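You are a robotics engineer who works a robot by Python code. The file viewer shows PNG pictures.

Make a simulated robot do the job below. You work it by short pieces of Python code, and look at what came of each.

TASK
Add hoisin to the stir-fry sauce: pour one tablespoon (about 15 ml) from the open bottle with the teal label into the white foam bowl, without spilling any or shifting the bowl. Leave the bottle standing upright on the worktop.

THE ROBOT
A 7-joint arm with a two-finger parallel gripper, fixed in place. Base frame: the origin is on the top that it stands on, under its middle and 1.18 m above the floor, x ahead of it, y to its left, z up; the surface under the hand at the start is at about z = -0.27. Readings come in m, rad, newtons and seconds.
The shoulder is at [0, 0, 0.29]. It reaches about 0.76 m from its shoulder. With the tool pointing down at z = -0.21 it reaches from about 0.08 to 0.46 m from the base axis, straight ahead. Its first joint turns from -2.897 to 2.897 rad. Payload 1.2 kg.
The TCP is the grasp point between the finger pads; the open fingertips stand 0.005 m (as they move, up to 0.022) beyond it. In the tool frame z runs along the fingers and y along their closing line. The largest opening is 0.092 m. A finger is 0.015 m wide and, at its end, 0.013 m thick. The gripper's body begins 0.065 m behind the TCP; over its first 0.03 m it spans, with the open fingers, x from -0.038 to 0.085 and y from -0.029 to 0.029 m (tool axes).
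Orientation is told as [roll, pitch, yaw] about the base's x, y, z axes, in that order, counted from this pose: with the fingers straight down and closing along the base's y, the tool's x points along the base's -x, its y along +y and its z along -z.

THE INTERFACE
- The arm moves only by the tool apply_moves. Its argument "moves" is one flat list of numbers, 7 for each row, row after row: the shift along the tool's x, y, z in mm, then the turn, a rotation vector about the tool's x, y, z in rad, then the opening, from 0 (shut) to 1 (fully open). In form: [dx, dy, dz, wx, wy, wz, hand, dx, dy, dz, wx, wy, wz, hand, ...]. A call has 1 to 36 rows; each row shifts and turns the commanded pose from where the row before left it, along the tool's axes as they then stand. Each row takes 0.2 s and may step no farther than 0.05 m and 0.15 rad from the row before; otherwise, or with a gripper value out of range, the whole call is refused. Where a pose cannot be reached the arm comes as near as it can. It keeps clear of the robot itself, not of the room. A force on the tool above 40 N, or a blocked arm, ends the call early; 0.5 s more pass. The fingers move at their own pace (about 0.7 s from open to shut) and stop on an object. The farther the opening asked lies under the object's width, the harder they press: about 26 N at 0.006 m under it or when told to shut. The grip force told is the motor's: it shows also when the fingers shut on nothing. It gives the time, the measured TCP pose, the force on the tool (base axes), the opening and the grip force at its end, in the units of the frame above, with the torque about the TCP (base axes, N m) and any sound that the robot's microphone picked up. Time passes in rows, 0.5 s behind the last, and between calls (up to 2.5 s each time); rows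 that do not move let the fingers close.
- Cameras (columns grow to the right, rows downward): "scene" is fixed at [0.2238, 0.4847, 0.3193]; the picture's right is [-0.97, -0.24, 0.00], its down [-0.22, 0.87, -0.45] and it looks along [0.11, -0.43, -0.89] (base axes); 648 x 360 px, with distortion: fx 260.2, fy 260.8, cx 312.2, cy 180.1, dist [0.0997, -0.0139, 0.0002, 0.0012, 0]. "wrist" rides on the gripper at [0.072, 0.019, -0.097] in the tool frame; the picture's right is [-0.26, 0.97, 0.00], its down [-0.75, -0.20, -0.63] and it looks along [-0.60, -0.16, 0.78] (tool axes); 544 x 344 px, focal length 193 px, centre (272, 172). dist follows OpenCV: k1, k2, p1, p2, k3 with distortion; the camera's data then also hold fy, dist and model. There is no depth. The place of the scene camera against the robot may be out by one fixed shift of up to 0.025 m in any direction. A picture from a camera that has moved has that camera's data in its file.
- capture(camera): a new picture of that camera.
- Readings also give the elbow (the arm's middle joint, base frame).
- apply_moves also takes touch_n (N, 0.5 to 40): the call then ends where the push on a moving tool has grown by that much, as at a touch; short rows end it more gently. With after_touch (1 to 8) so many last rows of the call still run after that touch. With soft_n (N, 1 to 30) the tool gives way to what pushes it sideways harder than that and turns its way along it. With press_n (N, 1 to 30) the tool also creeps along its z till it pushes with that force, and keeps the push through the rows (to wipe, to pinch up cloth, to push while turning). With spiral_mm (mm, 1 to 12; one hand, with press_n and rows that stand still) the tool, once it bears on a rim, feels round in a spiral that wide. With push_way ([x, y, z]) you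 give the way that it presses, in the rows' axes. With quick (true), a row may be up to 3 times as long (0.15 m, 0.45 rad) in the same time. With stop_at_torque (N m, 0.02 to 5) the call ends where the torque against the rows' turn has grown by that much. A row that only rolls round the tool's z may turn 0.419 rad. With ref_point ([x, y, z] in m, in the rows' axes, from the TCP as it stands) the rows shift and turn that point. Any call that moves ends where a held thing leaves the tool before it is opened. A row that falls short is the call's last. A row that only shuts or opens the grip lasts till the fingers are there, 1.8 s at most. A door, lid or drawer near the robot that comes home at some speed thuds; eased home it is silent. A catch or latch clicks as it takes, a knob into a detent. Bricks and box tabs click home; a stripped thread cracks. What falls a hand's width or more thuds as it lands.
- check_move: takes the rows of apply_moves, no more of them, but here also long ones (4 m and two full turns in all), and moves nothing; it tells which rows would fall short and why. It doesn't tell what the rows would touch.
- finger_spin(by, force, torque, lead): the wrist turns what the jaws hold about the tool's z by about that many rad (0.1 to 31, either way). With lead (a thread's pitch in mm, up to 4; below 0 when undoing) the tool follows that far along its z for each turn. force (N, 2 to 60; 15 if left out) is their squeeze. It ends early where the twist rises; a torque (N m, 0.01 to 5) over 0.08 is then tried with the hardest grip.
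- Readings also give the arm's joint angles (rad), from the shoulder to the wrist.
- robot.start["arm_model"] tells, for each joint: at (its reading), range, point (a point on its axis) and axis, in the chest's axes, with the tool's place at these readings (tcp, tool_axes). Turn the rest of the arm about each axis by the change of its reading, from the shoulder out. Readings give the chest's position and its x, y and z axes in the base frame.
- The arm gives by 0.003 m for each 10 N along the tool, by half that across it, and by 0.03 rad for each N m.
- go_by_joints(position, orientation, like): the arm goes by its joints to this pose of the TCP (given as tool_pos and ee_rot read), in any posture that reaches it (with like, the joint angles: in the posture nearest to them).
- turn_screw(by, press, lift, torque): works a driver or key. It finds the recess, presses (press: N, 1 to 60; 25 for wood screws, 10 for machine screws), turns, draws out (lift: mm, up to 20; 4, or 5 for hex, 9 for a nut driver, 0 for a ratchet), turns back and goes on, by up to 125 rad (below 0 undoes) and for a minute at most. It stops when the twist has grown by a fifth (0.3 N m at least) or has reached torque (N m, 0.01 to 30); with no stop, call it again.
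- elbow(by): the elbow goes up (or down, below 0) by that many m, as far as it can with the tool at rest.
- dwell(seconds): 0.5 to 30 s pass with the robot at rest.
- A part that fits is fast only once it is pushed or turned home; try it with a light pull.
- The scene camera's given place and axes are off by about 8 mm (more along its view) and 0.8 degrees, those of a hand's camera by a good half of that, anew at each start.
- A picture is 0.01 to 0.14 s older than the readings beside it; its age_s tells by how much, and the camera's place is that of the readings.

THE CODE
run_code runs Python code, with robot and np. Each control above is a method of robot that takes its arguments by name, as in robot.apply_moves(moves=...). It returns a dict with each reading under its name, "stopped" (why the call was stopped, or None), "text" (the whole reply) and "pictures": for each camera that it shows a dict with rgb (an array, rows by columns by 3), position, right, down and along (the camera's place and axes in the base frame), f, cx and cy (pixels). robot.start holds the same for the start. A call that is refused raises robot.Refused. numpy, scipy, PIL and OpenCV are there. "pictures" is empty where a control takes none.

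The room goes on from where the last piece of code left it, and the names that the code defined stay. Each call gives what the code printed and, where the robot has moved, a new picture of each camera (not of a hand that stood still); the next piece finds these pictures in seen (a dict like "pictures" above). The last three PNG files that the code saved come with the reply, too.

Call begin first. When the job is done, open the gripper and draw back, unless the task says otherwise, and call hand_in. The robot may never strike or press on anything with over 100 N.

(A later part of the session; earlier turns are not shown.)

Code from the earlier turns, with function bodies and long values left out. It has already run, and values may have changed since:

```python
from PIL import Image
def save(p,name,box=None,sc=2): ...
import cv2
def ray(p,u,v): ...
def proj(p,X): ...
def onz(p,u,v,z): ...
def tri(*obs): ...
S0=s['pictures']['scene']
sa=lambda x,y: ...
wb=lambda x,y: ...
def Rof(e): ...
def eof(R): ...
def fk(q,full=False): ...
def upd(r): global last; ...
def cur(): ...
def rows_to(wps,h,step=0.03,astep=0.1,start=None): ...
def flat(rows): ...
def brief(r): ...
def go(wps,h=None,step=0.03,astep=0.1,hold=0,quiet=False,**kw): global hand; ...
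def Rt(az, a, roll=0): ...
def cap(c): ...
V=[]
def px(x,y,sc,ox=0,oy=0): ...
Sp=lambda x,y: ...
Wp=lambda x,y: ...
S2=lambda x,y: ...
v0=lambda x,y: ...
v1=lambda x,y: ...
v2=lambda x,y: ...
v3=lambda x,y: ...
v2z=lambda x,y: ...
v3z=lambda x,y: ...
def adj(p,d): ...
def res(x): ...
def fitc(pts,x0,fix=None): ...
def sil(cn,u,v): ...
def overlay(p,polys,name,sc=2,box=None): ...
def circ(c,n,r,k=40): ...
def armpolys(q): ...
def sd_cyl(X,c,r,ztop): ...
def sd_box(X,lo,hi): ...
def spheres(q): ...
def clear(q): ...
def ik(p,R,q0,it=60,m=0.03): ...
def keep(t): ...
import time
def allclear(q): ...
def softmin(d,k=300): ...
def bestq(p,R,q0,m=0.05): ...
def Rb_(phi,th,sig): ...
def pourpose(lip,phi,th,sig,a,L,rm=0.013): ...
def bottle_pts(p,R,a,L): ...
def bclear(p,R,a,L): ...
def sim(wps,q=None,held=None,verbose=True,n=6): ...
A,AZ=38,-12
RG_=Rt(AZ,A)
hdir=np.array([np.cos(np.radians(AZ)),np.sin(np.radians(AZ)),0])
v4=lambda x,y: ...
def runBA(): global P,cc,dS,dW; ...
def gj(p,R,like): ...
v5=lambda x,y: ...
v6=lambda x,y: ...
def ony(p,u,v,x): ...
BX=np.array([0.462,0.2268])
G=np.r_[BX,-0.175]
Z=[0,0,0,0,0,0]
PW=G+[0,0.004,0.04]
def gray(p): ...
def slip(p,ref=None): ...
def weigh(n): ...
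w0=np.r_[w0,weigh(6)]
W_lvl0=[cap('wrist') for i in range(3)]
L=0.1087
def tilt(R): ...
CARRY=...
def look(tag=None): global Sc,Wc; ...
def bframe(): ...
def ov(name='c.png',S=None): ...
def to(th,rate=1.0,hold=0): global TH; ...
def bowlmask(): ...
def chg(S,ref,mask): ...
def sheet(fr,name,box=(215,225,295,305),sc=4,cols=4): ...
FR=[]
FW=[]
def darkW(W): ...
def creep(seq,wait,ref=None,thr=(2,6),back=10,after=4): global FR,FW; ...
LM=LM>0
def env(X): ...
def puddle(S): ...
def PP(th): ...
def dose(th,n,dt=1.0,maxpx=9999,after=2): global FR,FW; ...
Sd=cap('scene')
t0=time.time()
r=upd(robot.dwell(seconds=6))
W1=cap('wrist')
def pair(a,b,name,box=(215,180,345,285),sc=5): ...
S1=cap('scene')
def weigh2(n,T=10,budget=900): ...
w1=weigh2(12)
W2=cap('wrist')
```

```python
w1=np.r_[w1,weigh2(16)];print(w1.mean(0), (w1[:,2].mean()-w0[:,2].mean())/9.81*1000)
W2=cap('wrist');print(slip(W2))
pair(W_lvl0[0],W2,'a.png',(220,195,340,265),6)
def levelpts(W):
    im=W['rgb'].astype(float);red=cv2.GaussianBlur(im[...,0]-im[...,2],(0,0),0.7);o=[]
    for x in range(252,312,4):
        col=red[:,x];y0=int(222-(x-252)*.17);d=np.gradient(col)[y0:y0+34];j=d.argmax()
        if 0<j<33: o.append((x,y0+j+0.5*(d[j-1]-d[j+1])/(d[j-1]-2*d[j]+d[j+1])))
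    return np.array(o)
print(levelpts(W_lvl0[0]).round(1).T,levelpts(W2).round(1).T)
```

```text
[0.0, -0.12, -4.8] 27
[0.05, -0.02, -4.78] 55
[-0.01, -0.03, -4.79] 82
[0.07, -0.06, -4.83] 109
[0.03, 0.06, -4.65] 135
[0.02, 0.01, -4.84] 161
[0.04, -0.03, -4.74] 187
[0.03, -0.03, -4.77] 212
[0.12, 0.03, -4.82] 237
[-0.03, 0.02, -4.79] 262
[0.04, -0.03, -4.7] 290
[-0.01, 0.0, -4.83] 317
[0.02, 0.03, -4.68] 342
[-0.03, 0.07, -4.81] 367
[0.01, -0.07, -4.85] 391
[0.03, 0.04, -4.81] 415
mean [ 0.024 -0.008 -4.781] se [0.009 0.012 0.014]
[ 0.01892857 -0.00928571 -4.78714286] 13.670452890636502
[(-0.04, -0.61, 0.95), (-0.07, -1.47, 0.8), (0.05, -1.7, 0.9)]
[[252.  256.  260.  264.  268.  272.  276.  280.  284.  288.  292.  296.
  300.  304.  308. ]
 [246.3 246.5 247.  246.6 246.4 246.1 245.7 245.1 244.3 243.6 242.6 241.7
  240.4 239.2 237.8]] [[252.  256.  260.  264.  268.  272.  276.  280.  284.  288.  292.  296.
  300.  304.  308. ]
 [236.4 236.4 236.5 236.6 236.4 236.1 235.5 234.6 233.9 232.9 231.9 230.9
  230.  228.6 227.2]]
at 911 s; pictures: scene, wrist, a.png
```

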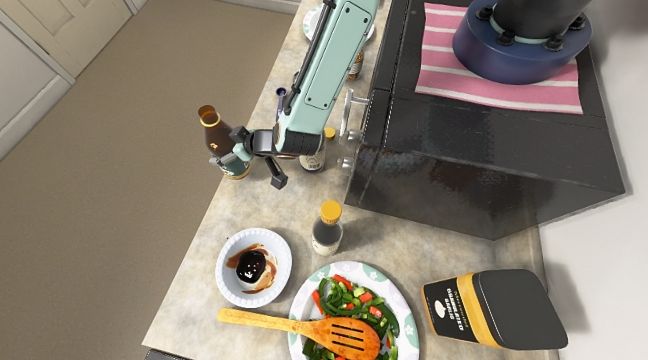

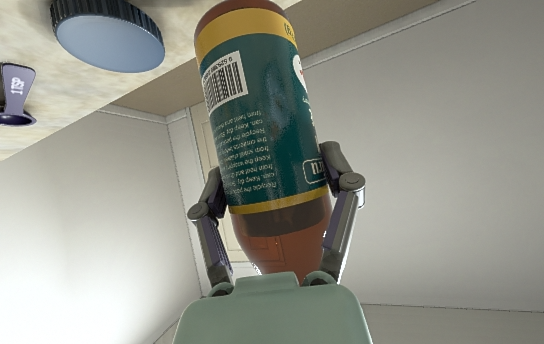

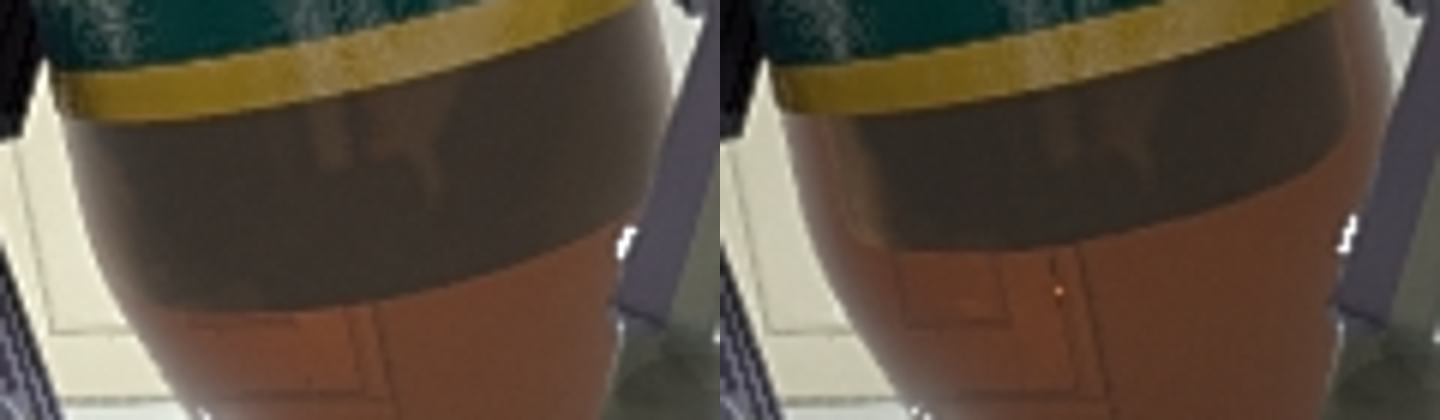

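```python
t0=time.time()
FW2=list(FW);FR2=list(FR)
r=go(CARRY[:4],step=0.015,astep=0.08,hold=2,touch_n=6);print(time.time()-t0)
Wm=cap('wrist');save(Wm,'a.png',(380,80,544,240),6)
if not r['stopped']:
    r=go(CARRY[4:],step=0.012,astep=0.06,hold=1,touch_n=6)
if not r['stopped']:
    TH=62;r=to(69,2,hold=2)
Wn=cap('wrist');Sn=cap('scene');print(slip(Wn,FW2[-1][1]),slip(Wn),slip(FW2[-1][1]),tilt(cur()[1]),time.time()-t0)
pair(FR2[-1][1],Sn,'b.png',(175,175,305,315),5)
```

```text
{'time_s': 915.9, 'stopped': None, 'tool_pos': [0.4675, 0.3245, -0.123], 'ee_rot': [-0.713, -0.319, 1.621], 'force': [0.5, 0.2, -4.3], 'ft_torque': [0.05, 0.11, 0.0], 'opening': 0.0637, 'gripper_force': 24.9, 'joint angles': [-0.827, 1.646, -0.244, 1.049, 0.126, -0.237, -0.581], 'elbow': [0.2018, 0.207, 0.2394]}
err mm [ 0.3 -2.   2.4] rot [ 0.002 -0.002  0.005]
50.47231364250183
{'time_s': 920.2, 'stopped': None, 'tool_pos': [0.4331, 0.3687, -0.1717], 'ee_rot': [-0.534, 0.074, 2.26], 'force': [0.0, -0.2, -4.6], 'ft_torque': [0.06, 0.14, -0.02], 'opening': 0.0637, 'gripper_force': 25.5, 'joint angles': [-0.869, 1.885, -0.506, 0.564, -0.192, 0.164, -1.047], 'elbow': [0.1829, 0.1952, 0.1741]}
err mm [-1.6 -1.8  0.9] rot [ 0.002 -0.     0.004]
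[(-0.9, -2.31, 0.81), (0.08, -0.77, 0.95), (-0.01, -0.94, 0.99)] [(-0.05, -0.64, 0.85), (0.15, -1.71, 0.49), (0.02, -1.78, 0.91)] [(0.14, -1.27, 0.75), (0.06, -0.98, 0.55), (0.04, -0.86, 0.93)] 69.00976568132079 141.96707129478455
at 922 s; pictures: scene, wrist, a.png, b.png
```

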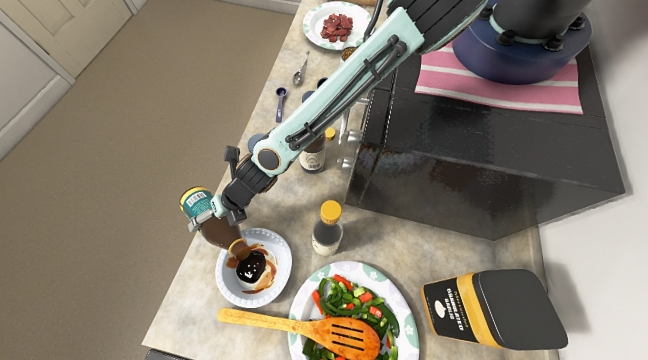

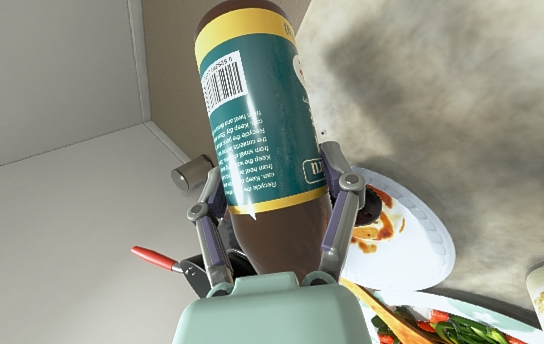

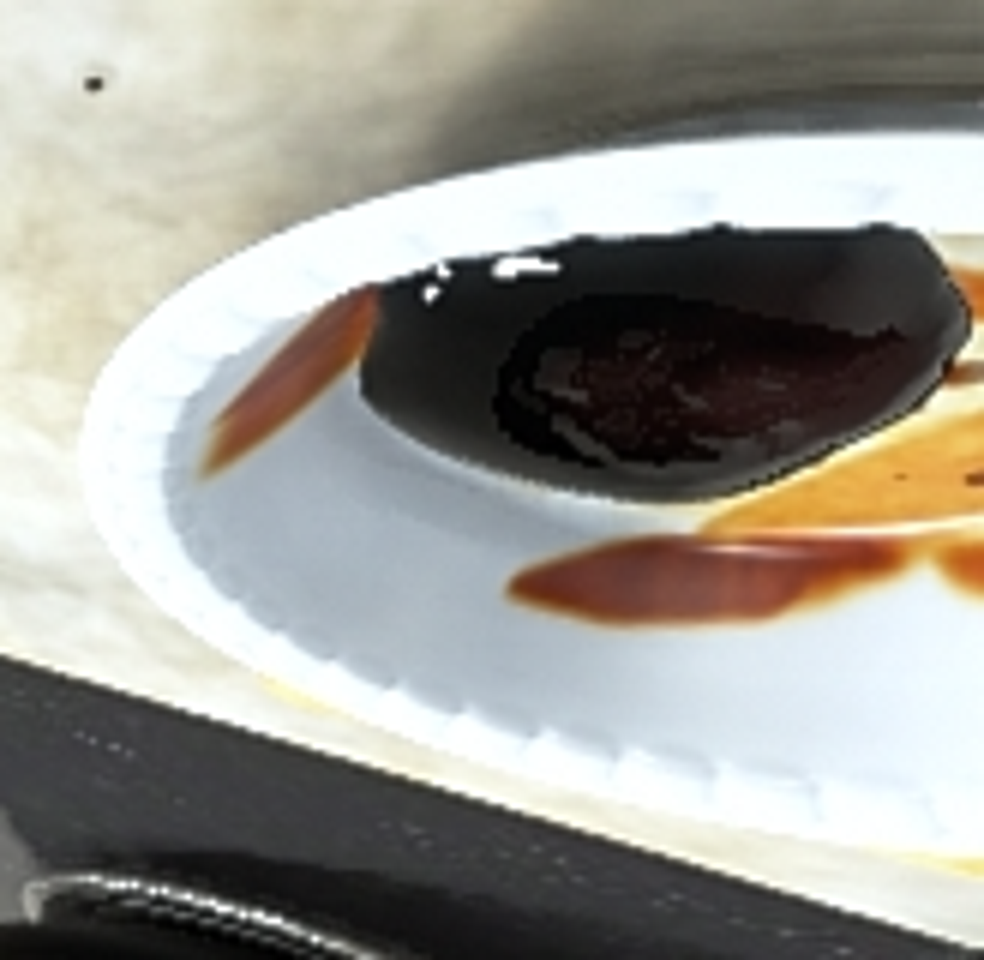

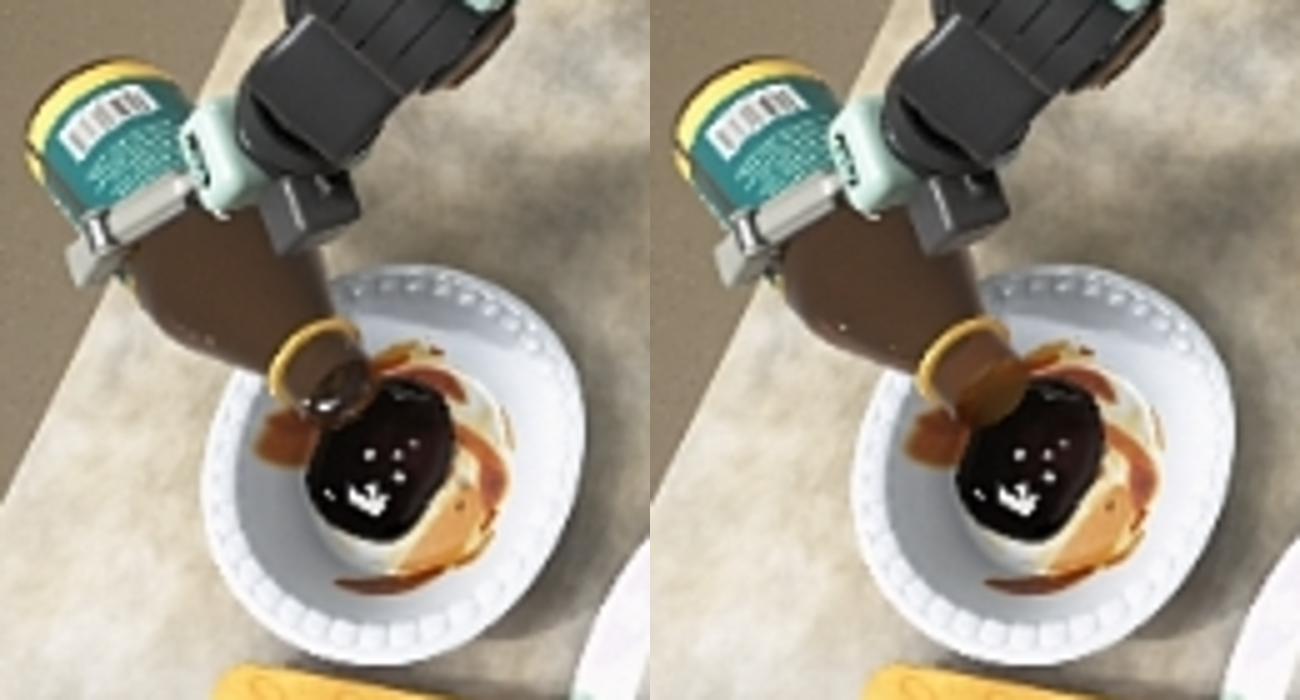

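```python
FR=[];FW=[];t0=time.time()
try:
    r=to(83.0,2.0);ref=cap('scene');m=bowlmask()&LM;ta=r['time_s'];ton=None
    FR.append((f'arr t{ta}',ref));FW.append((f'arr',cap('wrist')));print(tilt(cur()[1]),ta)
    while True:
        r=upd(robot.dwell(seconds=0.5));S=cap('scene');c=chg(S,ref,m);t=r['time_s']
        print(round(tilt(cur()[1]),2),t,c,round(time.time()-t0));FR.append((f't{t}',S));FW.append((f't{t}',cap('wrist')))
        if ton is None and c[0]>=8: ton=t
        if (ton is not None and t-ton>=1.35) or t-ta>6 or r['stopped']: break
finally:
    r=to(69,4);print('back',r['time_s'])
for k in range(2):
    if k: r=upd(robot.dwell(seconds=2))
    FR.append((f'back t{r["time_s"]}',cap('scene')));FW.append((f'back t{r["time_s"]}',cap('wrist')))
sheet(FR[-12:],'c.png');sheet(FW[-12:],'a.png',(320,180,426,286),3)
```

```text
82.7884712175441 926.3
82.79 927.1 (0, 0) 97
82.79 927.9 (0, 0) 114
82.79 928.6 (186, 271) 141
82.79 929.4 (192, 275) 176
82.79 930.1 (226, 310) 223
back 931.6
at 934 s; pictures: scene, wrist, c.png, a.png
```

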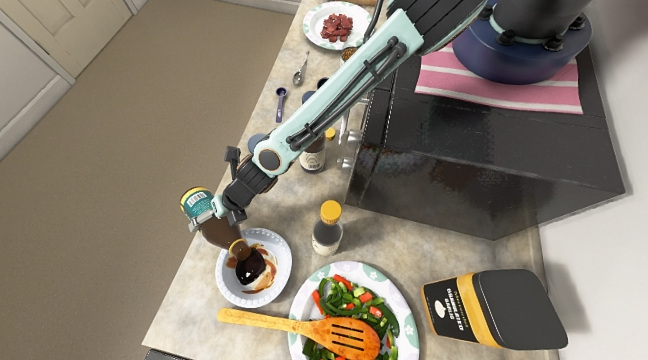

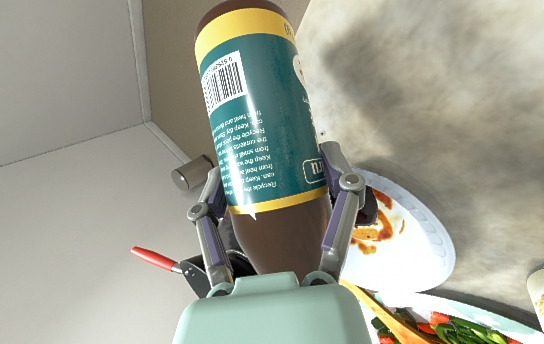

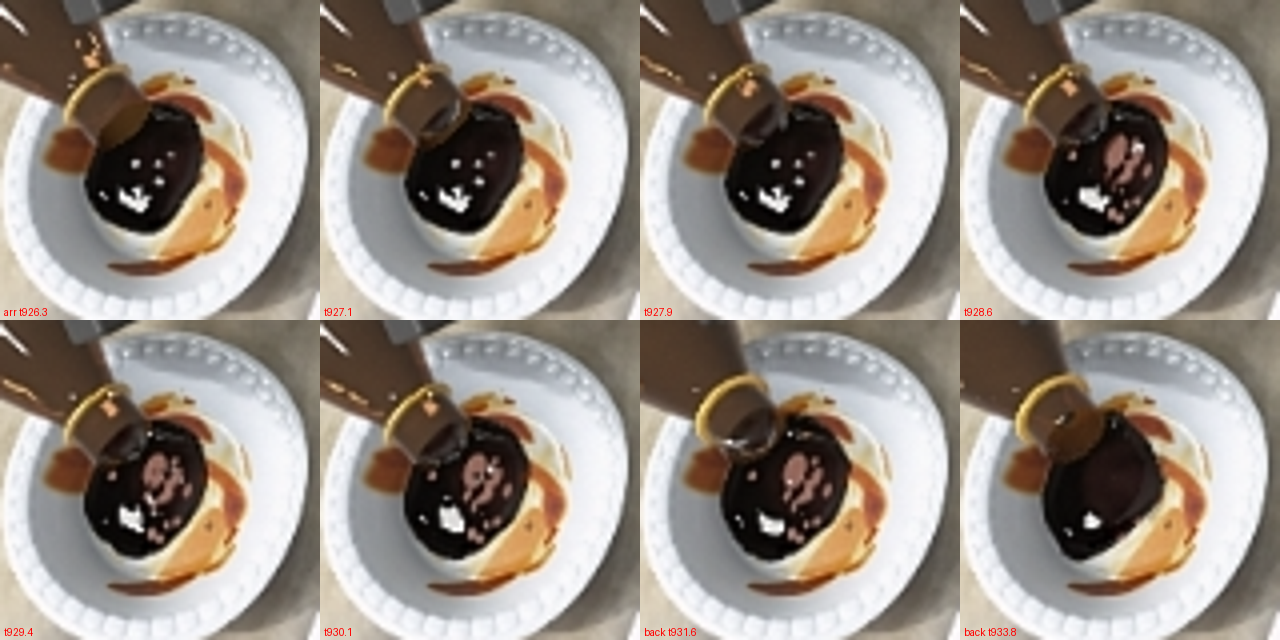

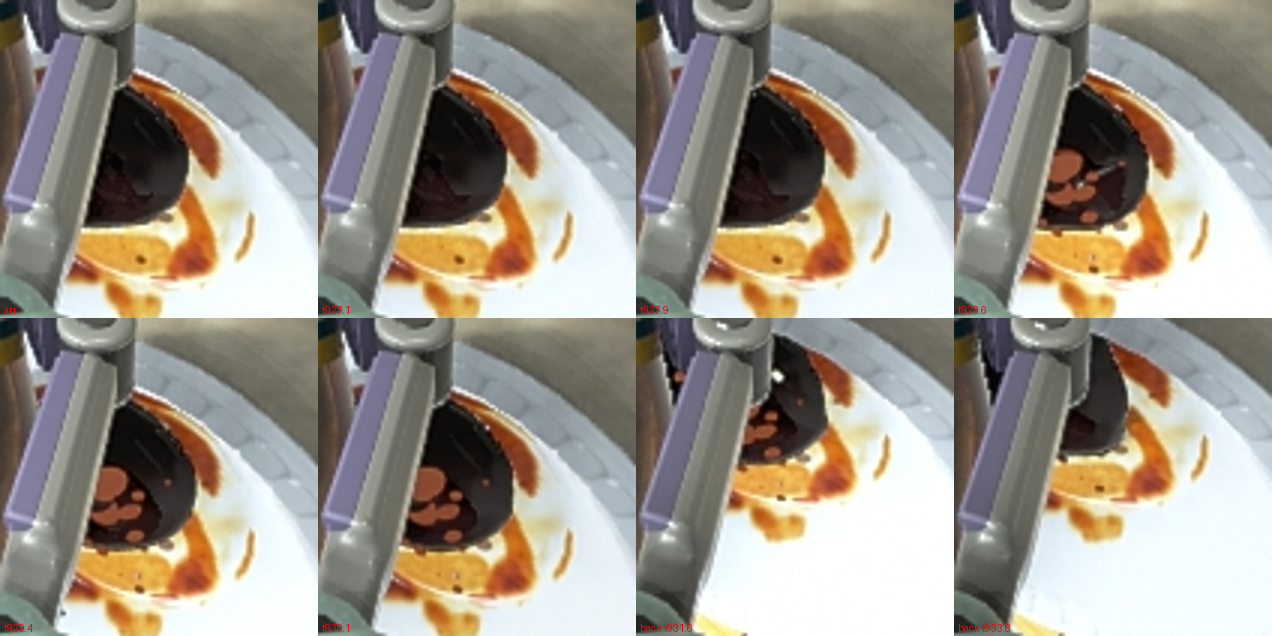

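```python
t0=time.time()
r=to(62,2);r=upd(robot.dwell(seconds=6))
r=go(CARRY[::-1][:2],step=0.012,astep=0.06,hold=0,touch_n=6);print(bframe()[2])
r=upd(robot.dwell(seconds=5));print(time.time()-t0)
Sd=cap('scene');save(Sd,'b.png',(190,200,310,320),8)
r=go(CARRY[::-1][2:3],step=0.012,astep=0.06,hold=1,touch_n=6)
Wm2=cap('wrist');pair(Wm,Wm2,'a.png',(380,80,544,240),4)
```

```text
{'time_s': 946.5, 'stopped': None, 'tool_pos': [0.451, 0.3492, -0.1441], 'ee_rot': [-0.655, -0.107, 1.938], 'force': [0.8, 0.9, -4.7], 'ft_torque': [0.07, 0.08, 0.0], 'opening': 0.0637, 'gripper_force': 24.8, 'joint angles': [-0.873, 1.731, -0.382, 0.885, -0.052, -0.082, -0.838], 'elbow': [0.19, 0.2094, 0.216]}
err mm [-1.8  0.5  2.2] rot [ 0.001 -0.002  0.007]
[ 0.3787641  0.4138145 -0.0931145]
209.18773198127747
{'time_s': 953.4, 'stopped': None, 'tool_pos': [0.4664, 0.3268, -0.1244], 'ee_rot': [-0.711, -0.315, 1.623], 'force': [0.6, -0.1, -4.6], 'ft_torque': [0.07, 0.11, -0.01], 'opening': 0.0637, 'gripper_force': 25.0, 'joint angles': [-0.826, 1.649, -0.243, 1.037, 0.124, -0.229, -0.586], 'elbow': [0.1991, 0.2028, 0.239]}
err mm [-0.8  0.3  1. ] rot [-0.002 -0.001  0.008]
at 954 s; pictures: scene, wrist, b.png, a.png
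```

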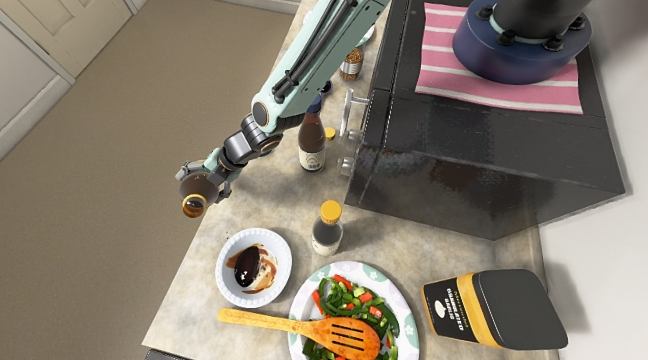

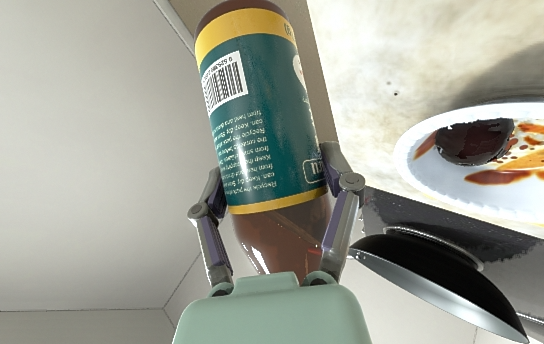

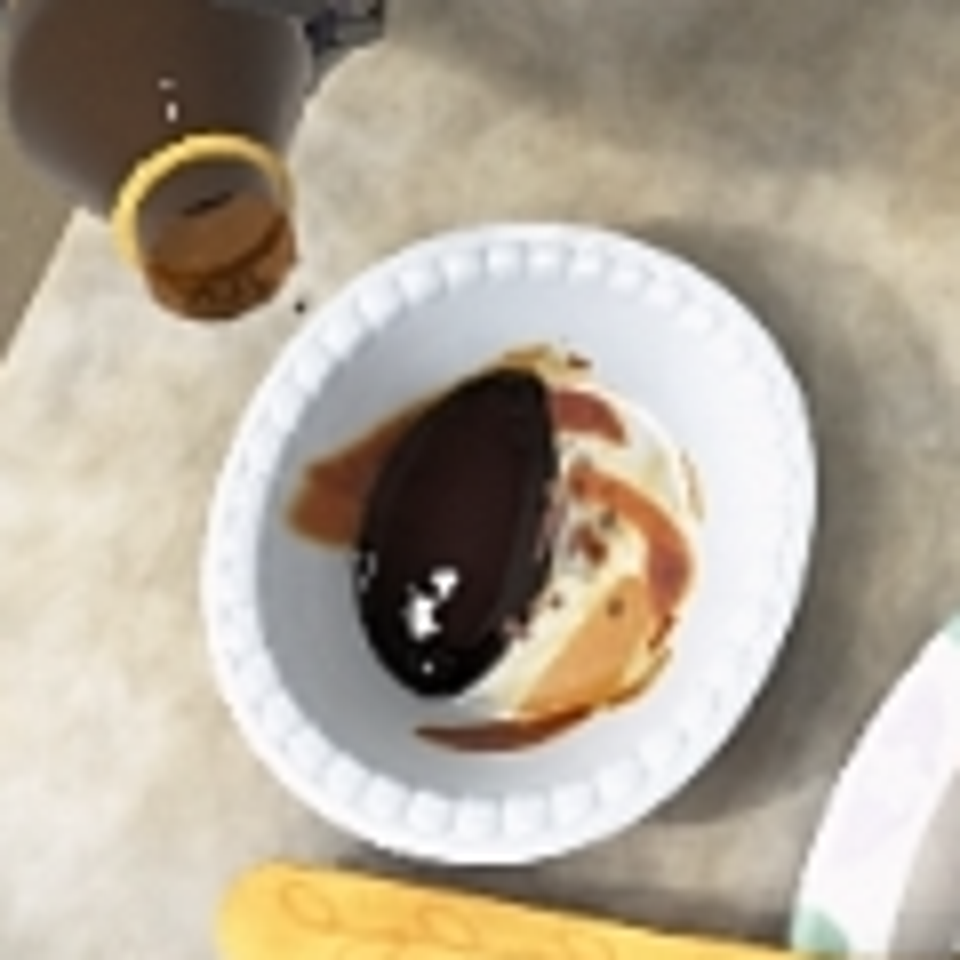

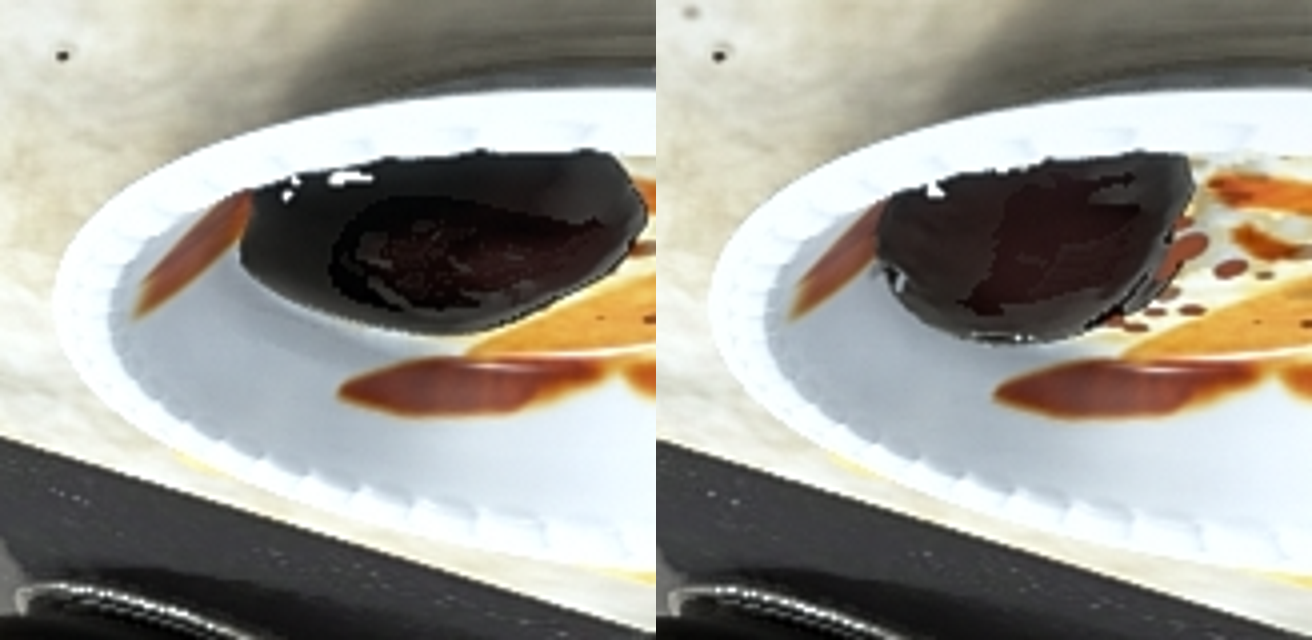

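```python
r=go(CARRY[::-1][3:]+[(PW,RG_)],step=0.015,astep=0.08,hold=3,touch_n=6)
r=upd(robot.dwell(seconds=4))
w2=weigh2(20,budget=800);print('poured g',(w2[:,2].mean()-w0[:,2].mean())/9.81*1000)
W3=cap('wrist');print(slip(W3));pair(W2,W3,'a.png',(220,195,340,265),6)
print(levelpts(W3).round(1).T)
S1=cap('scene');pair(S0,S1,'b.png',(190,170,320,320),5)
```

```text
{'time_s': 961.1, 'stopped': None, 'tool_pos': [0.4638, 0.2298, -0.1357], 'ee_rot': [-0.004, -0.909, -0.203], 'force': [-0.1, -0.6, -5.3], 'ft_torque': [-0.03, 0.02, 0.04], 'opening': 0.0632, 'gripper_force': 25.1, 'joint angles': [-0.593, 1.766, 0.38, 0.97, 0.888, -0.412, 0.586], 'elbow': [0.224, 0.1654, 0.2092]}
err mm [ 1.8 -1.  -0.7] rot [-0.003 -0.001  0.003]
[0.03, 0.02, -4.78] 33
[-0.02, 0.01, -4.71] 64
[0.06, 0.0, -4.71] 96
[-0.03, -0.04, -4.7] 124
[0.01, 0.04, -4.75] 152
[-0.03, -0.08, -4.75] 181
[-0.11, -0.06, -4.77] 210
[-0.01, 0.07, -4.81] 239
[-0.03, 0.1, -4.69] 266
[0.04, -0.02, -4.8] 301
[-0.01, 0.03, -4.68] 332
[0.01, -0.04, -4.88] 362
[-0.01, -0.03, -4.8] 392
[-0.05, -0.02, -4.74] 424
[-0.11, -0.09, -4.74] 455
[-0.05, -0.06, -4.78] 487
[0.04, 0.08, -4.74] 519
[0.03, 0.07, -4.73] 553
[-0.03, -0.04, -4.72] 585
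[0.0, -0.08, -4.74] 618
mean [-0.014 -0.007 -4.751] se [0.01  0.013 0.01 ]
poured g 17.354740061162193
[(-0.08, -0.78, 0.94), (0.07, -1.93, 0.9), (0.02, -2.03, 0.97)]
[[252.  256.  260.  264.  268.  272.  276.  280.  284.  288.  292.  296.
  300.  304.  308. ]
 [232.9 233.5 233.8 233.6 233.3 233.1 232.9 232.8 232.8 232.8 232.4 231.6
  230.5 229.2 228.2]]
at 1165 s; pictures: scene, wrist, a.png, b.png
```

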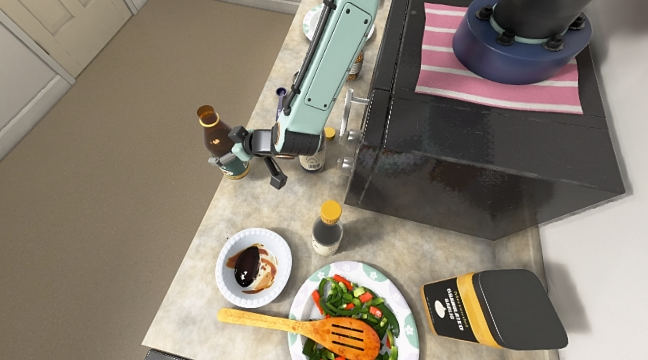

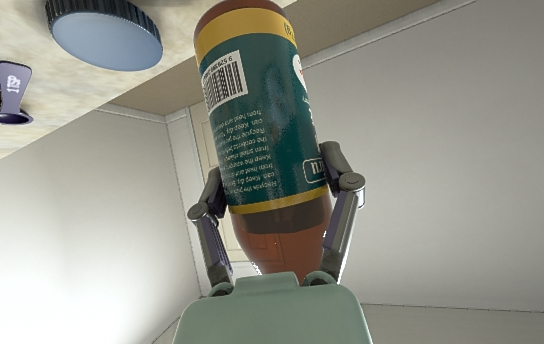

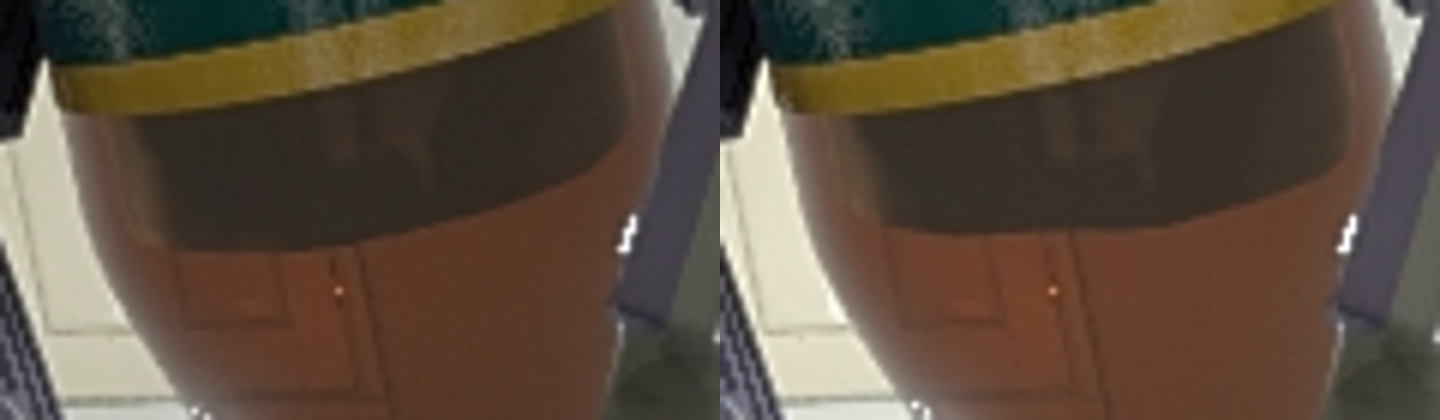

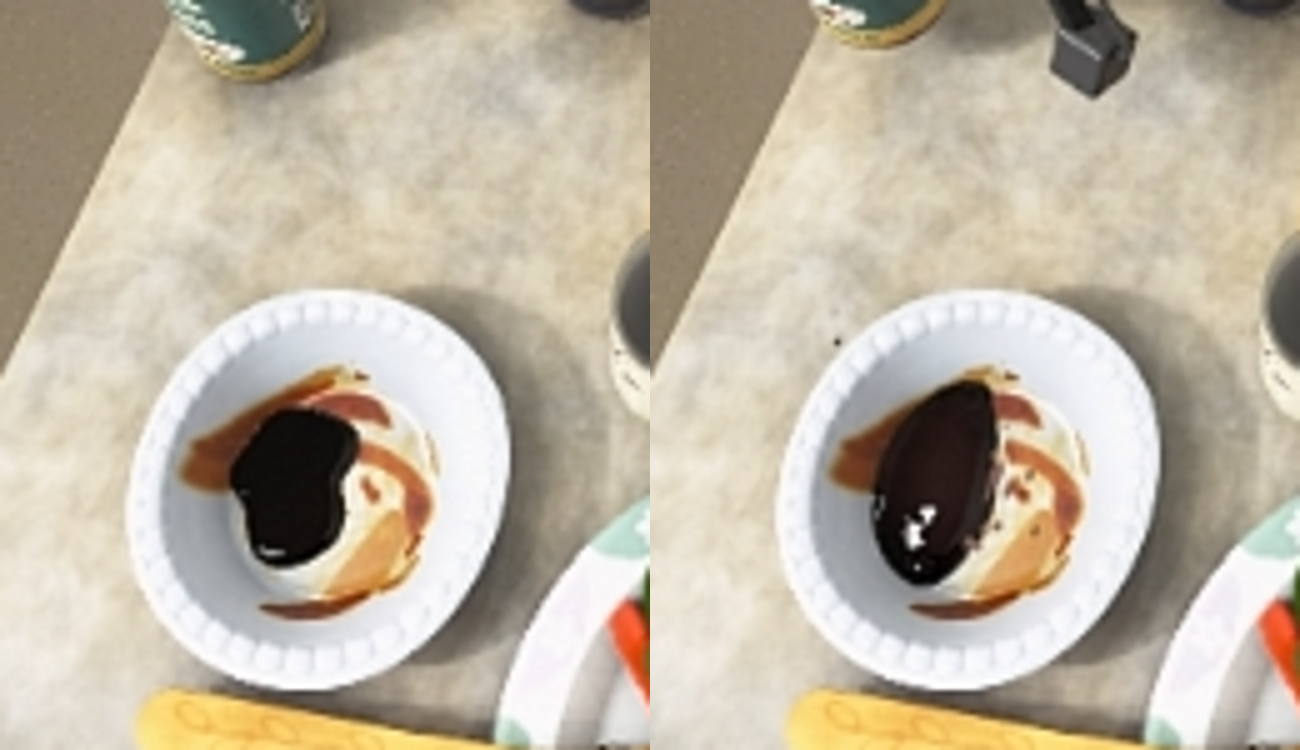

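```python
sim([(G+[0,0,.008],RG_),(G,RG_)])
r=go([(G+[0,0,.008],RG_)],step=0.008,hold=2,touch_n=3.5)
for dz in (0.004,0.002,0.0005,-0.001,-0.002,-0.003):
    r=go([(G+[0,0,dz],RG_)],step=0.002,hold=4,quiet=True);print(dz,r['tool_pos'],r['mean force'],r['ft_torque'])
    if r['mean force'][2]>-1.2: break
Wd=cap('wrist');print(slip(Wd));save(Wd,'a.png',None,2)
```

```text
[ 0.462  0.227 -0.167] e 0.0002 [-0.62  1.9   0.36  0.78  0.84 -0.38  0.54] (0.03, 'oven', 'j5') 
[ 0.462  0.227 -0.175] e 0.0 [-0.64  1.94  0.36  0.71  0.82 -0.36  0.53] (0.024, 'oven', 'fore') 
{'time_s': 1167.0, 'stopped': None, 'tool_pos': [0.4628, 0.2263, -0.1654], 'ee_rot': [-0.006, -0.909, -0.201], 'force': [0.3, -0.2, -5.3], 'ft_torque': [-0.01, 0.02, 0.0], 'opening': 0.0631, 'gripper_force': 24.8, 'joint angles': [-0.621, 1.894, 0.356, 0.789, 0.834, -0.375, 0.545], 'elbow': [0.2095, 0.1628, 0.1715]}
err mm [ 0.8 -0.5  1.6] rot [-0.004 -0.001  0.004]
0.004 [0.4623, 0.2262, -0.1688] [-0.05, 0.36, -4.53] [0.0, 0.02, 0.01]
0.002 [0.4616, 0.227, -0.1711] [0.14, 0.08, -4.6] [0.01, 0.03, -0.01]
0.0005 [0.4629, 0.2265, -0.1734] [-0.07, -0.16, -4.39] [-0.02, 0.04, 0.02]
-0.001 [0.4625, 0.2273, -0.1741] [0.62, -0.13, -3.31] [0.04, -0.01, -0.01]
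-0.002 [0.4623, 0.2275, -0.1741] [0.12, -1.47, 2.15] [0.01, 0.03, 0.03]
[(-0.09, -0.73, 0.93), (0.07, -1.92, 0.86), (0.02, -2.03, 0.96)]
at 1173 s; pictures: scene, wrist, a.png
```

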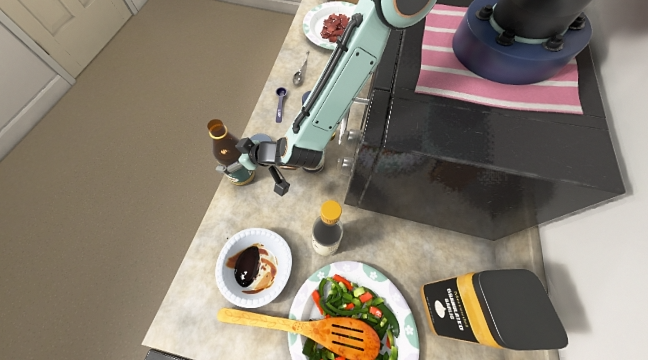

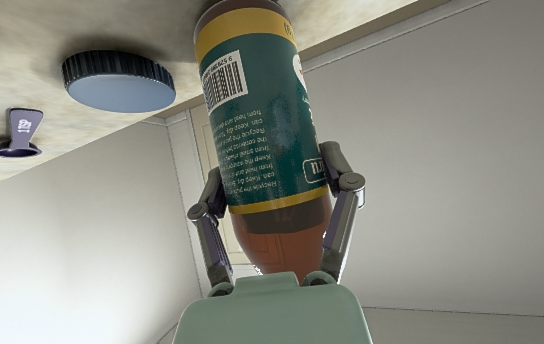

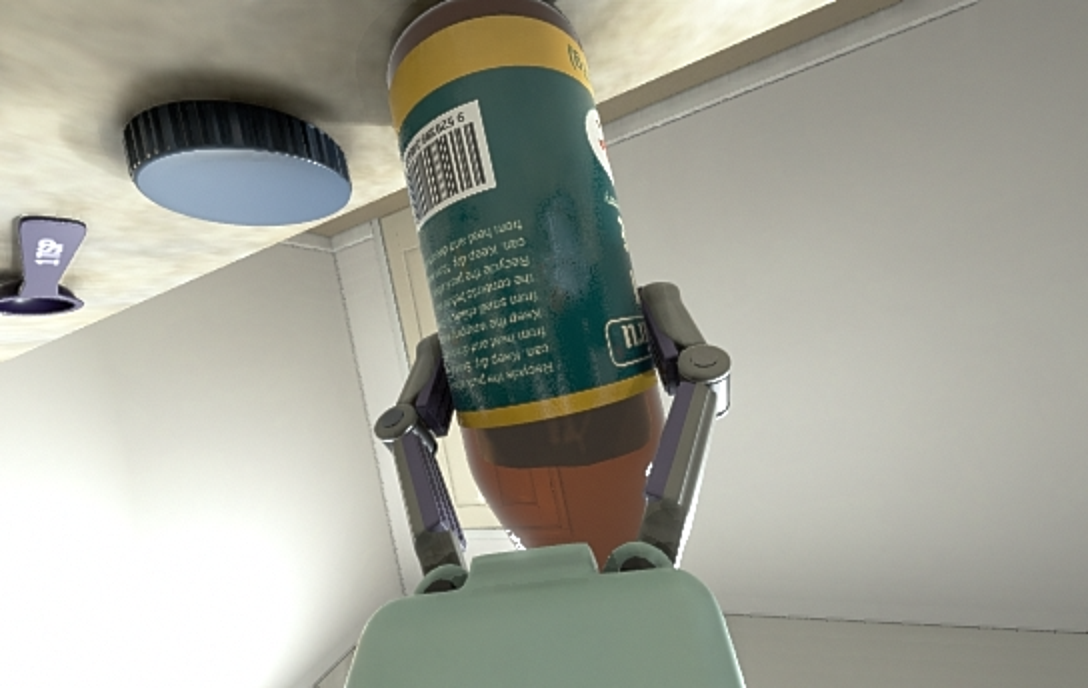

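```python
r=go([(G+[0,0,-.0014],RG_)],hold=1,quiet=True)
rows=[Z+[h] for h in (0.64,0.69,0.73,0.78,0.85,0.92,1,1,1)]
r=upd(robot.apply_moves(moves=flat(rows)));hand=1.0;brief(r)
Wo=cap('wrist');print(slip(Wo,V[8]))
w=[(G-0.013*hdir+[0,0,.03],RG_),(G-0.025*hdir+[0,0,.074],RG_)]
sim(w)
if r['opening']>0.088: r=go(w,step=0.008,hold=3,touch_n=4)
W6=cap('wrist');pair(V[6],W6,'a.png',(200,70,330,240),5)
```

```text
{'time_s': 1177.0, 'stopped': None, 'tool_pos': [0.4622, 0.2258, -0.1728], 'ee_rot': [-0.002, -0.911, -0.205], 'force': [0.4, 0.5, 0.1], 'ft_torque': [-0.02, 0.01, -0.02], 'opening': 0.0917, 'gripper_force': 0.2, 'joint angles': [-0.632, 1.93, 0.354, 0.733, 0.822, -0.363, 0.534], 'elbow': [0.2046, 0.1603, 0.1628]}
[(2.13, -2.86, 0.91), (2.72, -2.21, 0.76), (1.74, -2.3, 0.85)]
[ 0.449  0.23  -0.145] e 0.0001 [-0.61  1.79  0.39  0.98  0.91 -0.44  0.62] (0.028, 'oven', 'fore') 
[ 0.438  0.232 -0.101] e 0.0001 [-0.58  1.63  0.43  1.23  1.01 -0.48  0.72] (0.03, 'oven', 'j5') 
{'time_s': 1181.1, 'stopped': None, 'tool_pos': [0.4387, 0.2307, -0.0996], 'ee_rot': [0.0, -0.911, -0.205], 'force': [-1.1, -0.3, -0.6], 'ft_torque': [-0.04, 0.04, 0.0], 'opening': 0.0917, 'gripper_force': 0.1, 'joint angles': [-0.583, 1.625, 0.424, 1.241, 1.005, -0.478, 0.724], 'elbow': [0.2334, 0.1704, 0.2462]}
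err mm [ 1.2 -1.3  1.4] rot [-0.001 -0.003  0.004]
at 1181 s; pictures: scene, wrist, a.png
```

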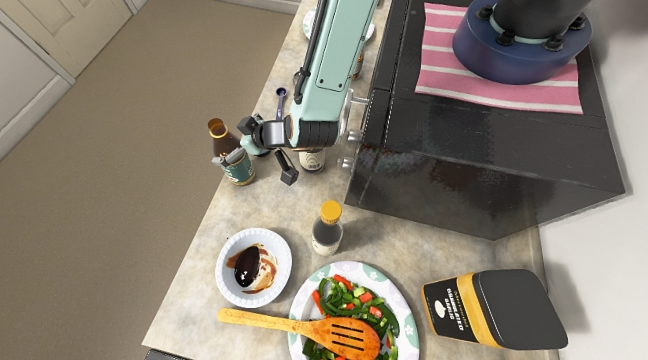

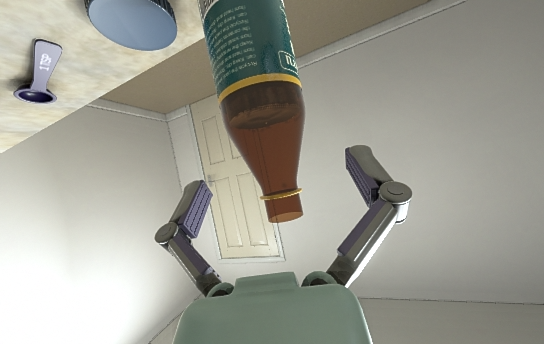

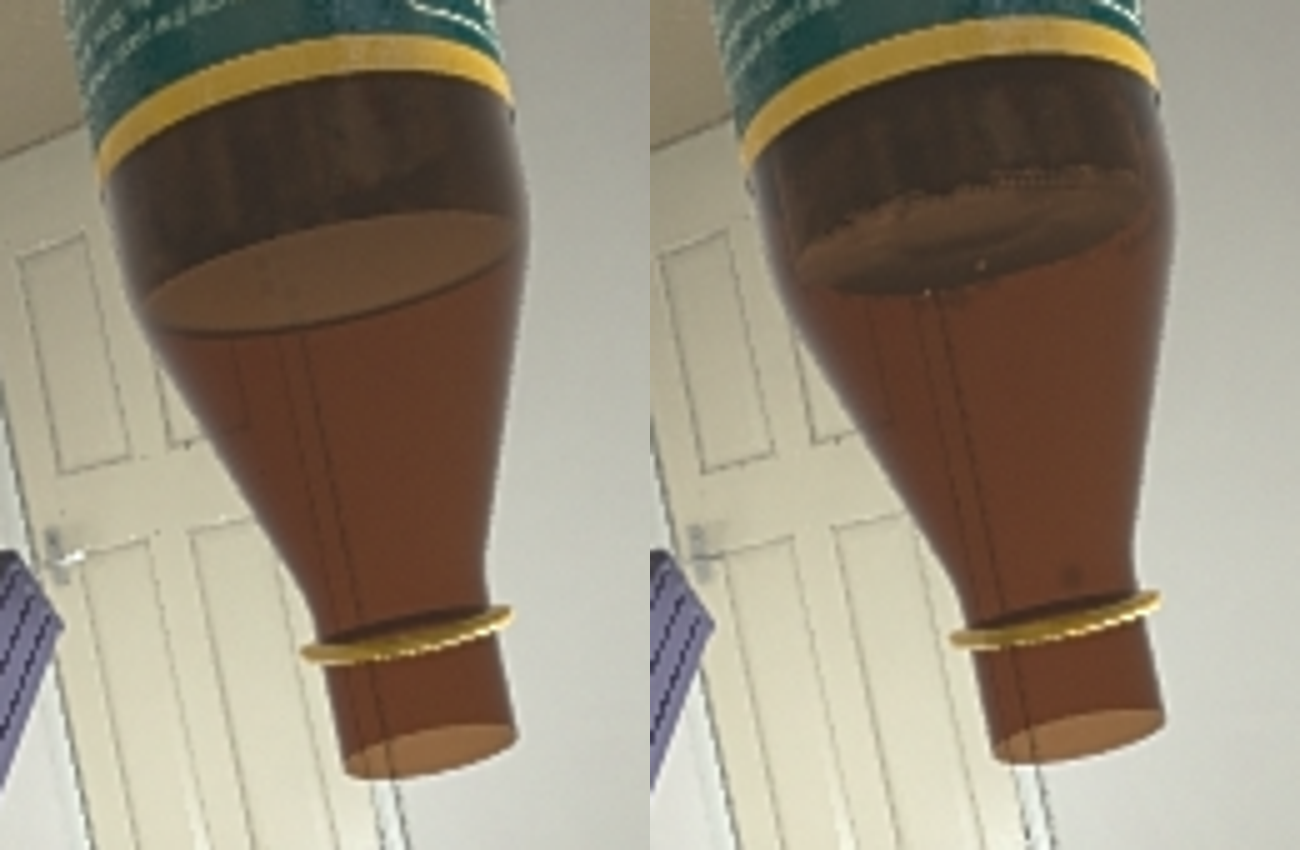

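```python
w=[(G-0.04*hdir+[0,0,.135],RG_),(G-0.055*hdir+[0,0,.19],RG_),((0.38,0.31,0.04),Rt(10,70)),((0.37,0.39,-0.04),Rt(30,90))]
sim(w)
r=go(w[:2],step=0.02,hold=0,touch_n=5)
if not r['stopped']: r=go(w[2:],step=0.025,hold=4)
B1=cap('wrist');pair(V[3],B1,'a.png',(235,0,375,140),5)
```

```text
[ 0.423  0.235 -0.04 ] e 0.0002 [-0.56  1.44  0.49  1.49  1.12 -0.46  0.81] (0.044, 'yel', 'cam') 
[0.408 0.238 0.015] e 0.0001 [-0.55  1.27  0.55  1.66  1.21 -0.41  0.87] (0.044, 'yel', 'cam') 
[0.38 0.31 0.04] e 0.0 [-0.38  1.12  0.73  1.52  0.81  0.15  0.15] (0.057, 'oven', 'cam') 
[ 0.37  0.39 -0.04] e 0.0002 [-0.83  1.66  0.27  0.32  0.61  1.09 -0.28] (0.105, 'yel', 'cam') 
{'time_s': 1189.1, 'stopped': None, 'tool_pos': [0.4067, 0.2375, 0.0145], 'ee_rot': [0.0, -0.911, -0.207], 'force': [1.0, -0.2, -0.4], 'ft_torque': [-0.01, 0.0, 0.03], 'opening': 0.0917, 'gripper_force': 0.0, 'joint angles': [-0.543, 1.274, 0.559, 1.669, 1.213, -0.421, 0.876], 'elbow': [0.2362, 0.1613, 0.3504]}
err mm [-1.5 -0.7 -0.5] rot [-0.001 -0.003  0.002]
{'time_s': 1192.5, 'stopped': None, 'tool_pos': [0.3689, 0.3899, -0.0382], 'ee_rot': [-0.003, -0.003, 0.524], 'force': [-1.0, 0.0, 0.3], 'ft_torque': [-0.01, 0.02, -0.03], 'opening': 0.0917, 'gripper_force': 0.2, 'joint angles': [-0.813, 1.621, 0.297, 0.393, 0.62, 1.037, -0.279], 'elbow': [0.1908, 0.2159, 0.2464]}
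err mm [-1.1 -0.1  1.8] rot [-0.001 -0.004  0.   ]
at 1193 s; pictures: scene, wrist, a.png
```

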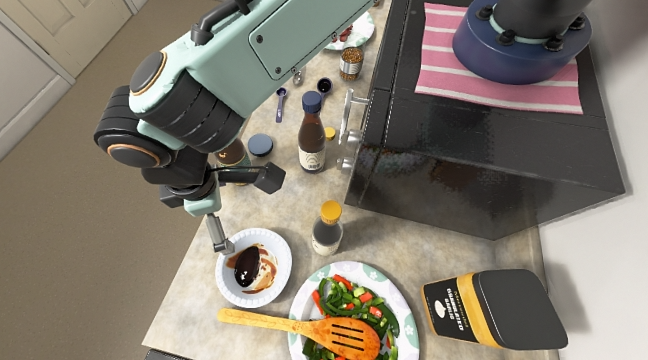

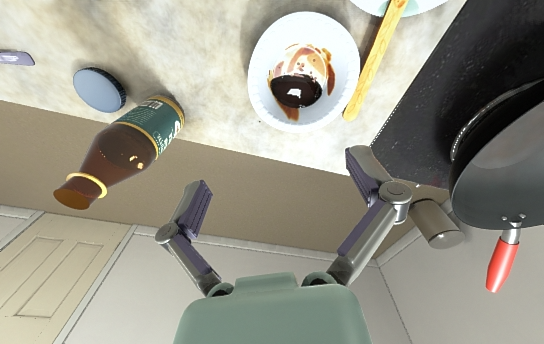

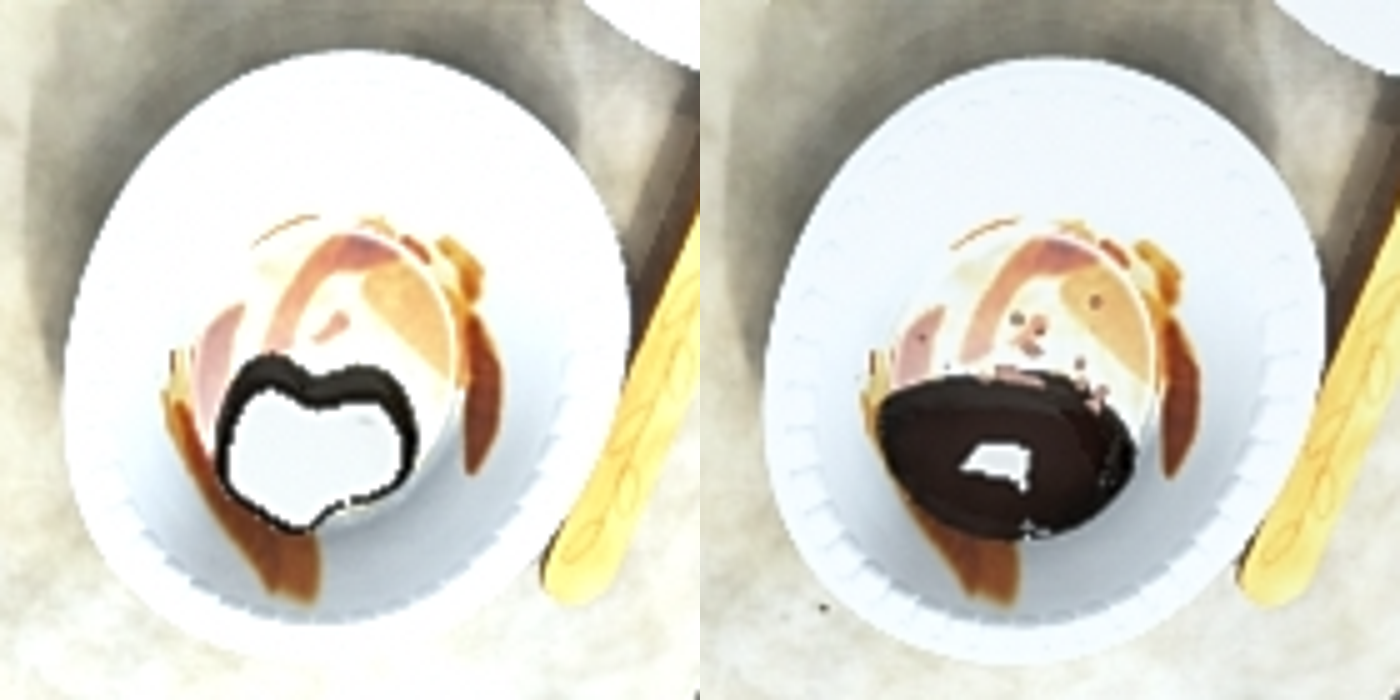

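```python
cands=[((0.385,0.385,-0.12),Rt(90,80)),((0.37,0.385,-0.15),Rt(85,68)),((0.36,0.40,-0.13),Rt(60,80)),((0.375,0.37,-0.15),Rt(100,72))]
for c in cands:
    sim([c]);cp=np.array(c[0])+c[1]@[.072,.019,-.097];print('   cam',cp.round(3))
    q=sim([c],verbose=False);S_,N_=spheres(q);print('   teal',(sd_cyl(S_[:,:3],BX,.033,-.064)-S_[:,3]).min().round(3))
save(Wm2,'a.png',(420,105,544,200),8);save(B1,'b.png',(258,35,348,130),10)
```

```text
[ 0.385  0.385 -0.12 ] e 0.0008 [-0.72  1.86  0.14  0.21  0.    0.95 -0.9 ] (0.074, 'yel', 'f') 
   cam [ 0.366  0.297 -0.037]
   teal 0.063
[ 0.37   0.385 -0.15 ] e 0.0001 [-0.56  1.74  0.42  0.74  0.1   0.44 -1.1 ] (0.054, 'yel', 'cam') 
   cam [ 0.342  0.284 -0.087]
   teal 0.071
[ 0.36  0.4  -0.13] e 0.0 [-0.76  1.75  0.36  0.52  0.37  0.66 -0.63] (0.026, 'yel', 'cam') 
   cam [ 0.3    0.334 -0.047]
   teal 0.108
[ 0.375  0.37  -0.15 ] e 0.0002 [-0.59  1.8   0.32  0.54  0.02  0.69 -1.26] (0.06, 'yel', 'f') 
   cam [ 0.373  0.27  -0.08 ]
   teal 0.033
at 1193 s; pictures: a.png, b.png
```

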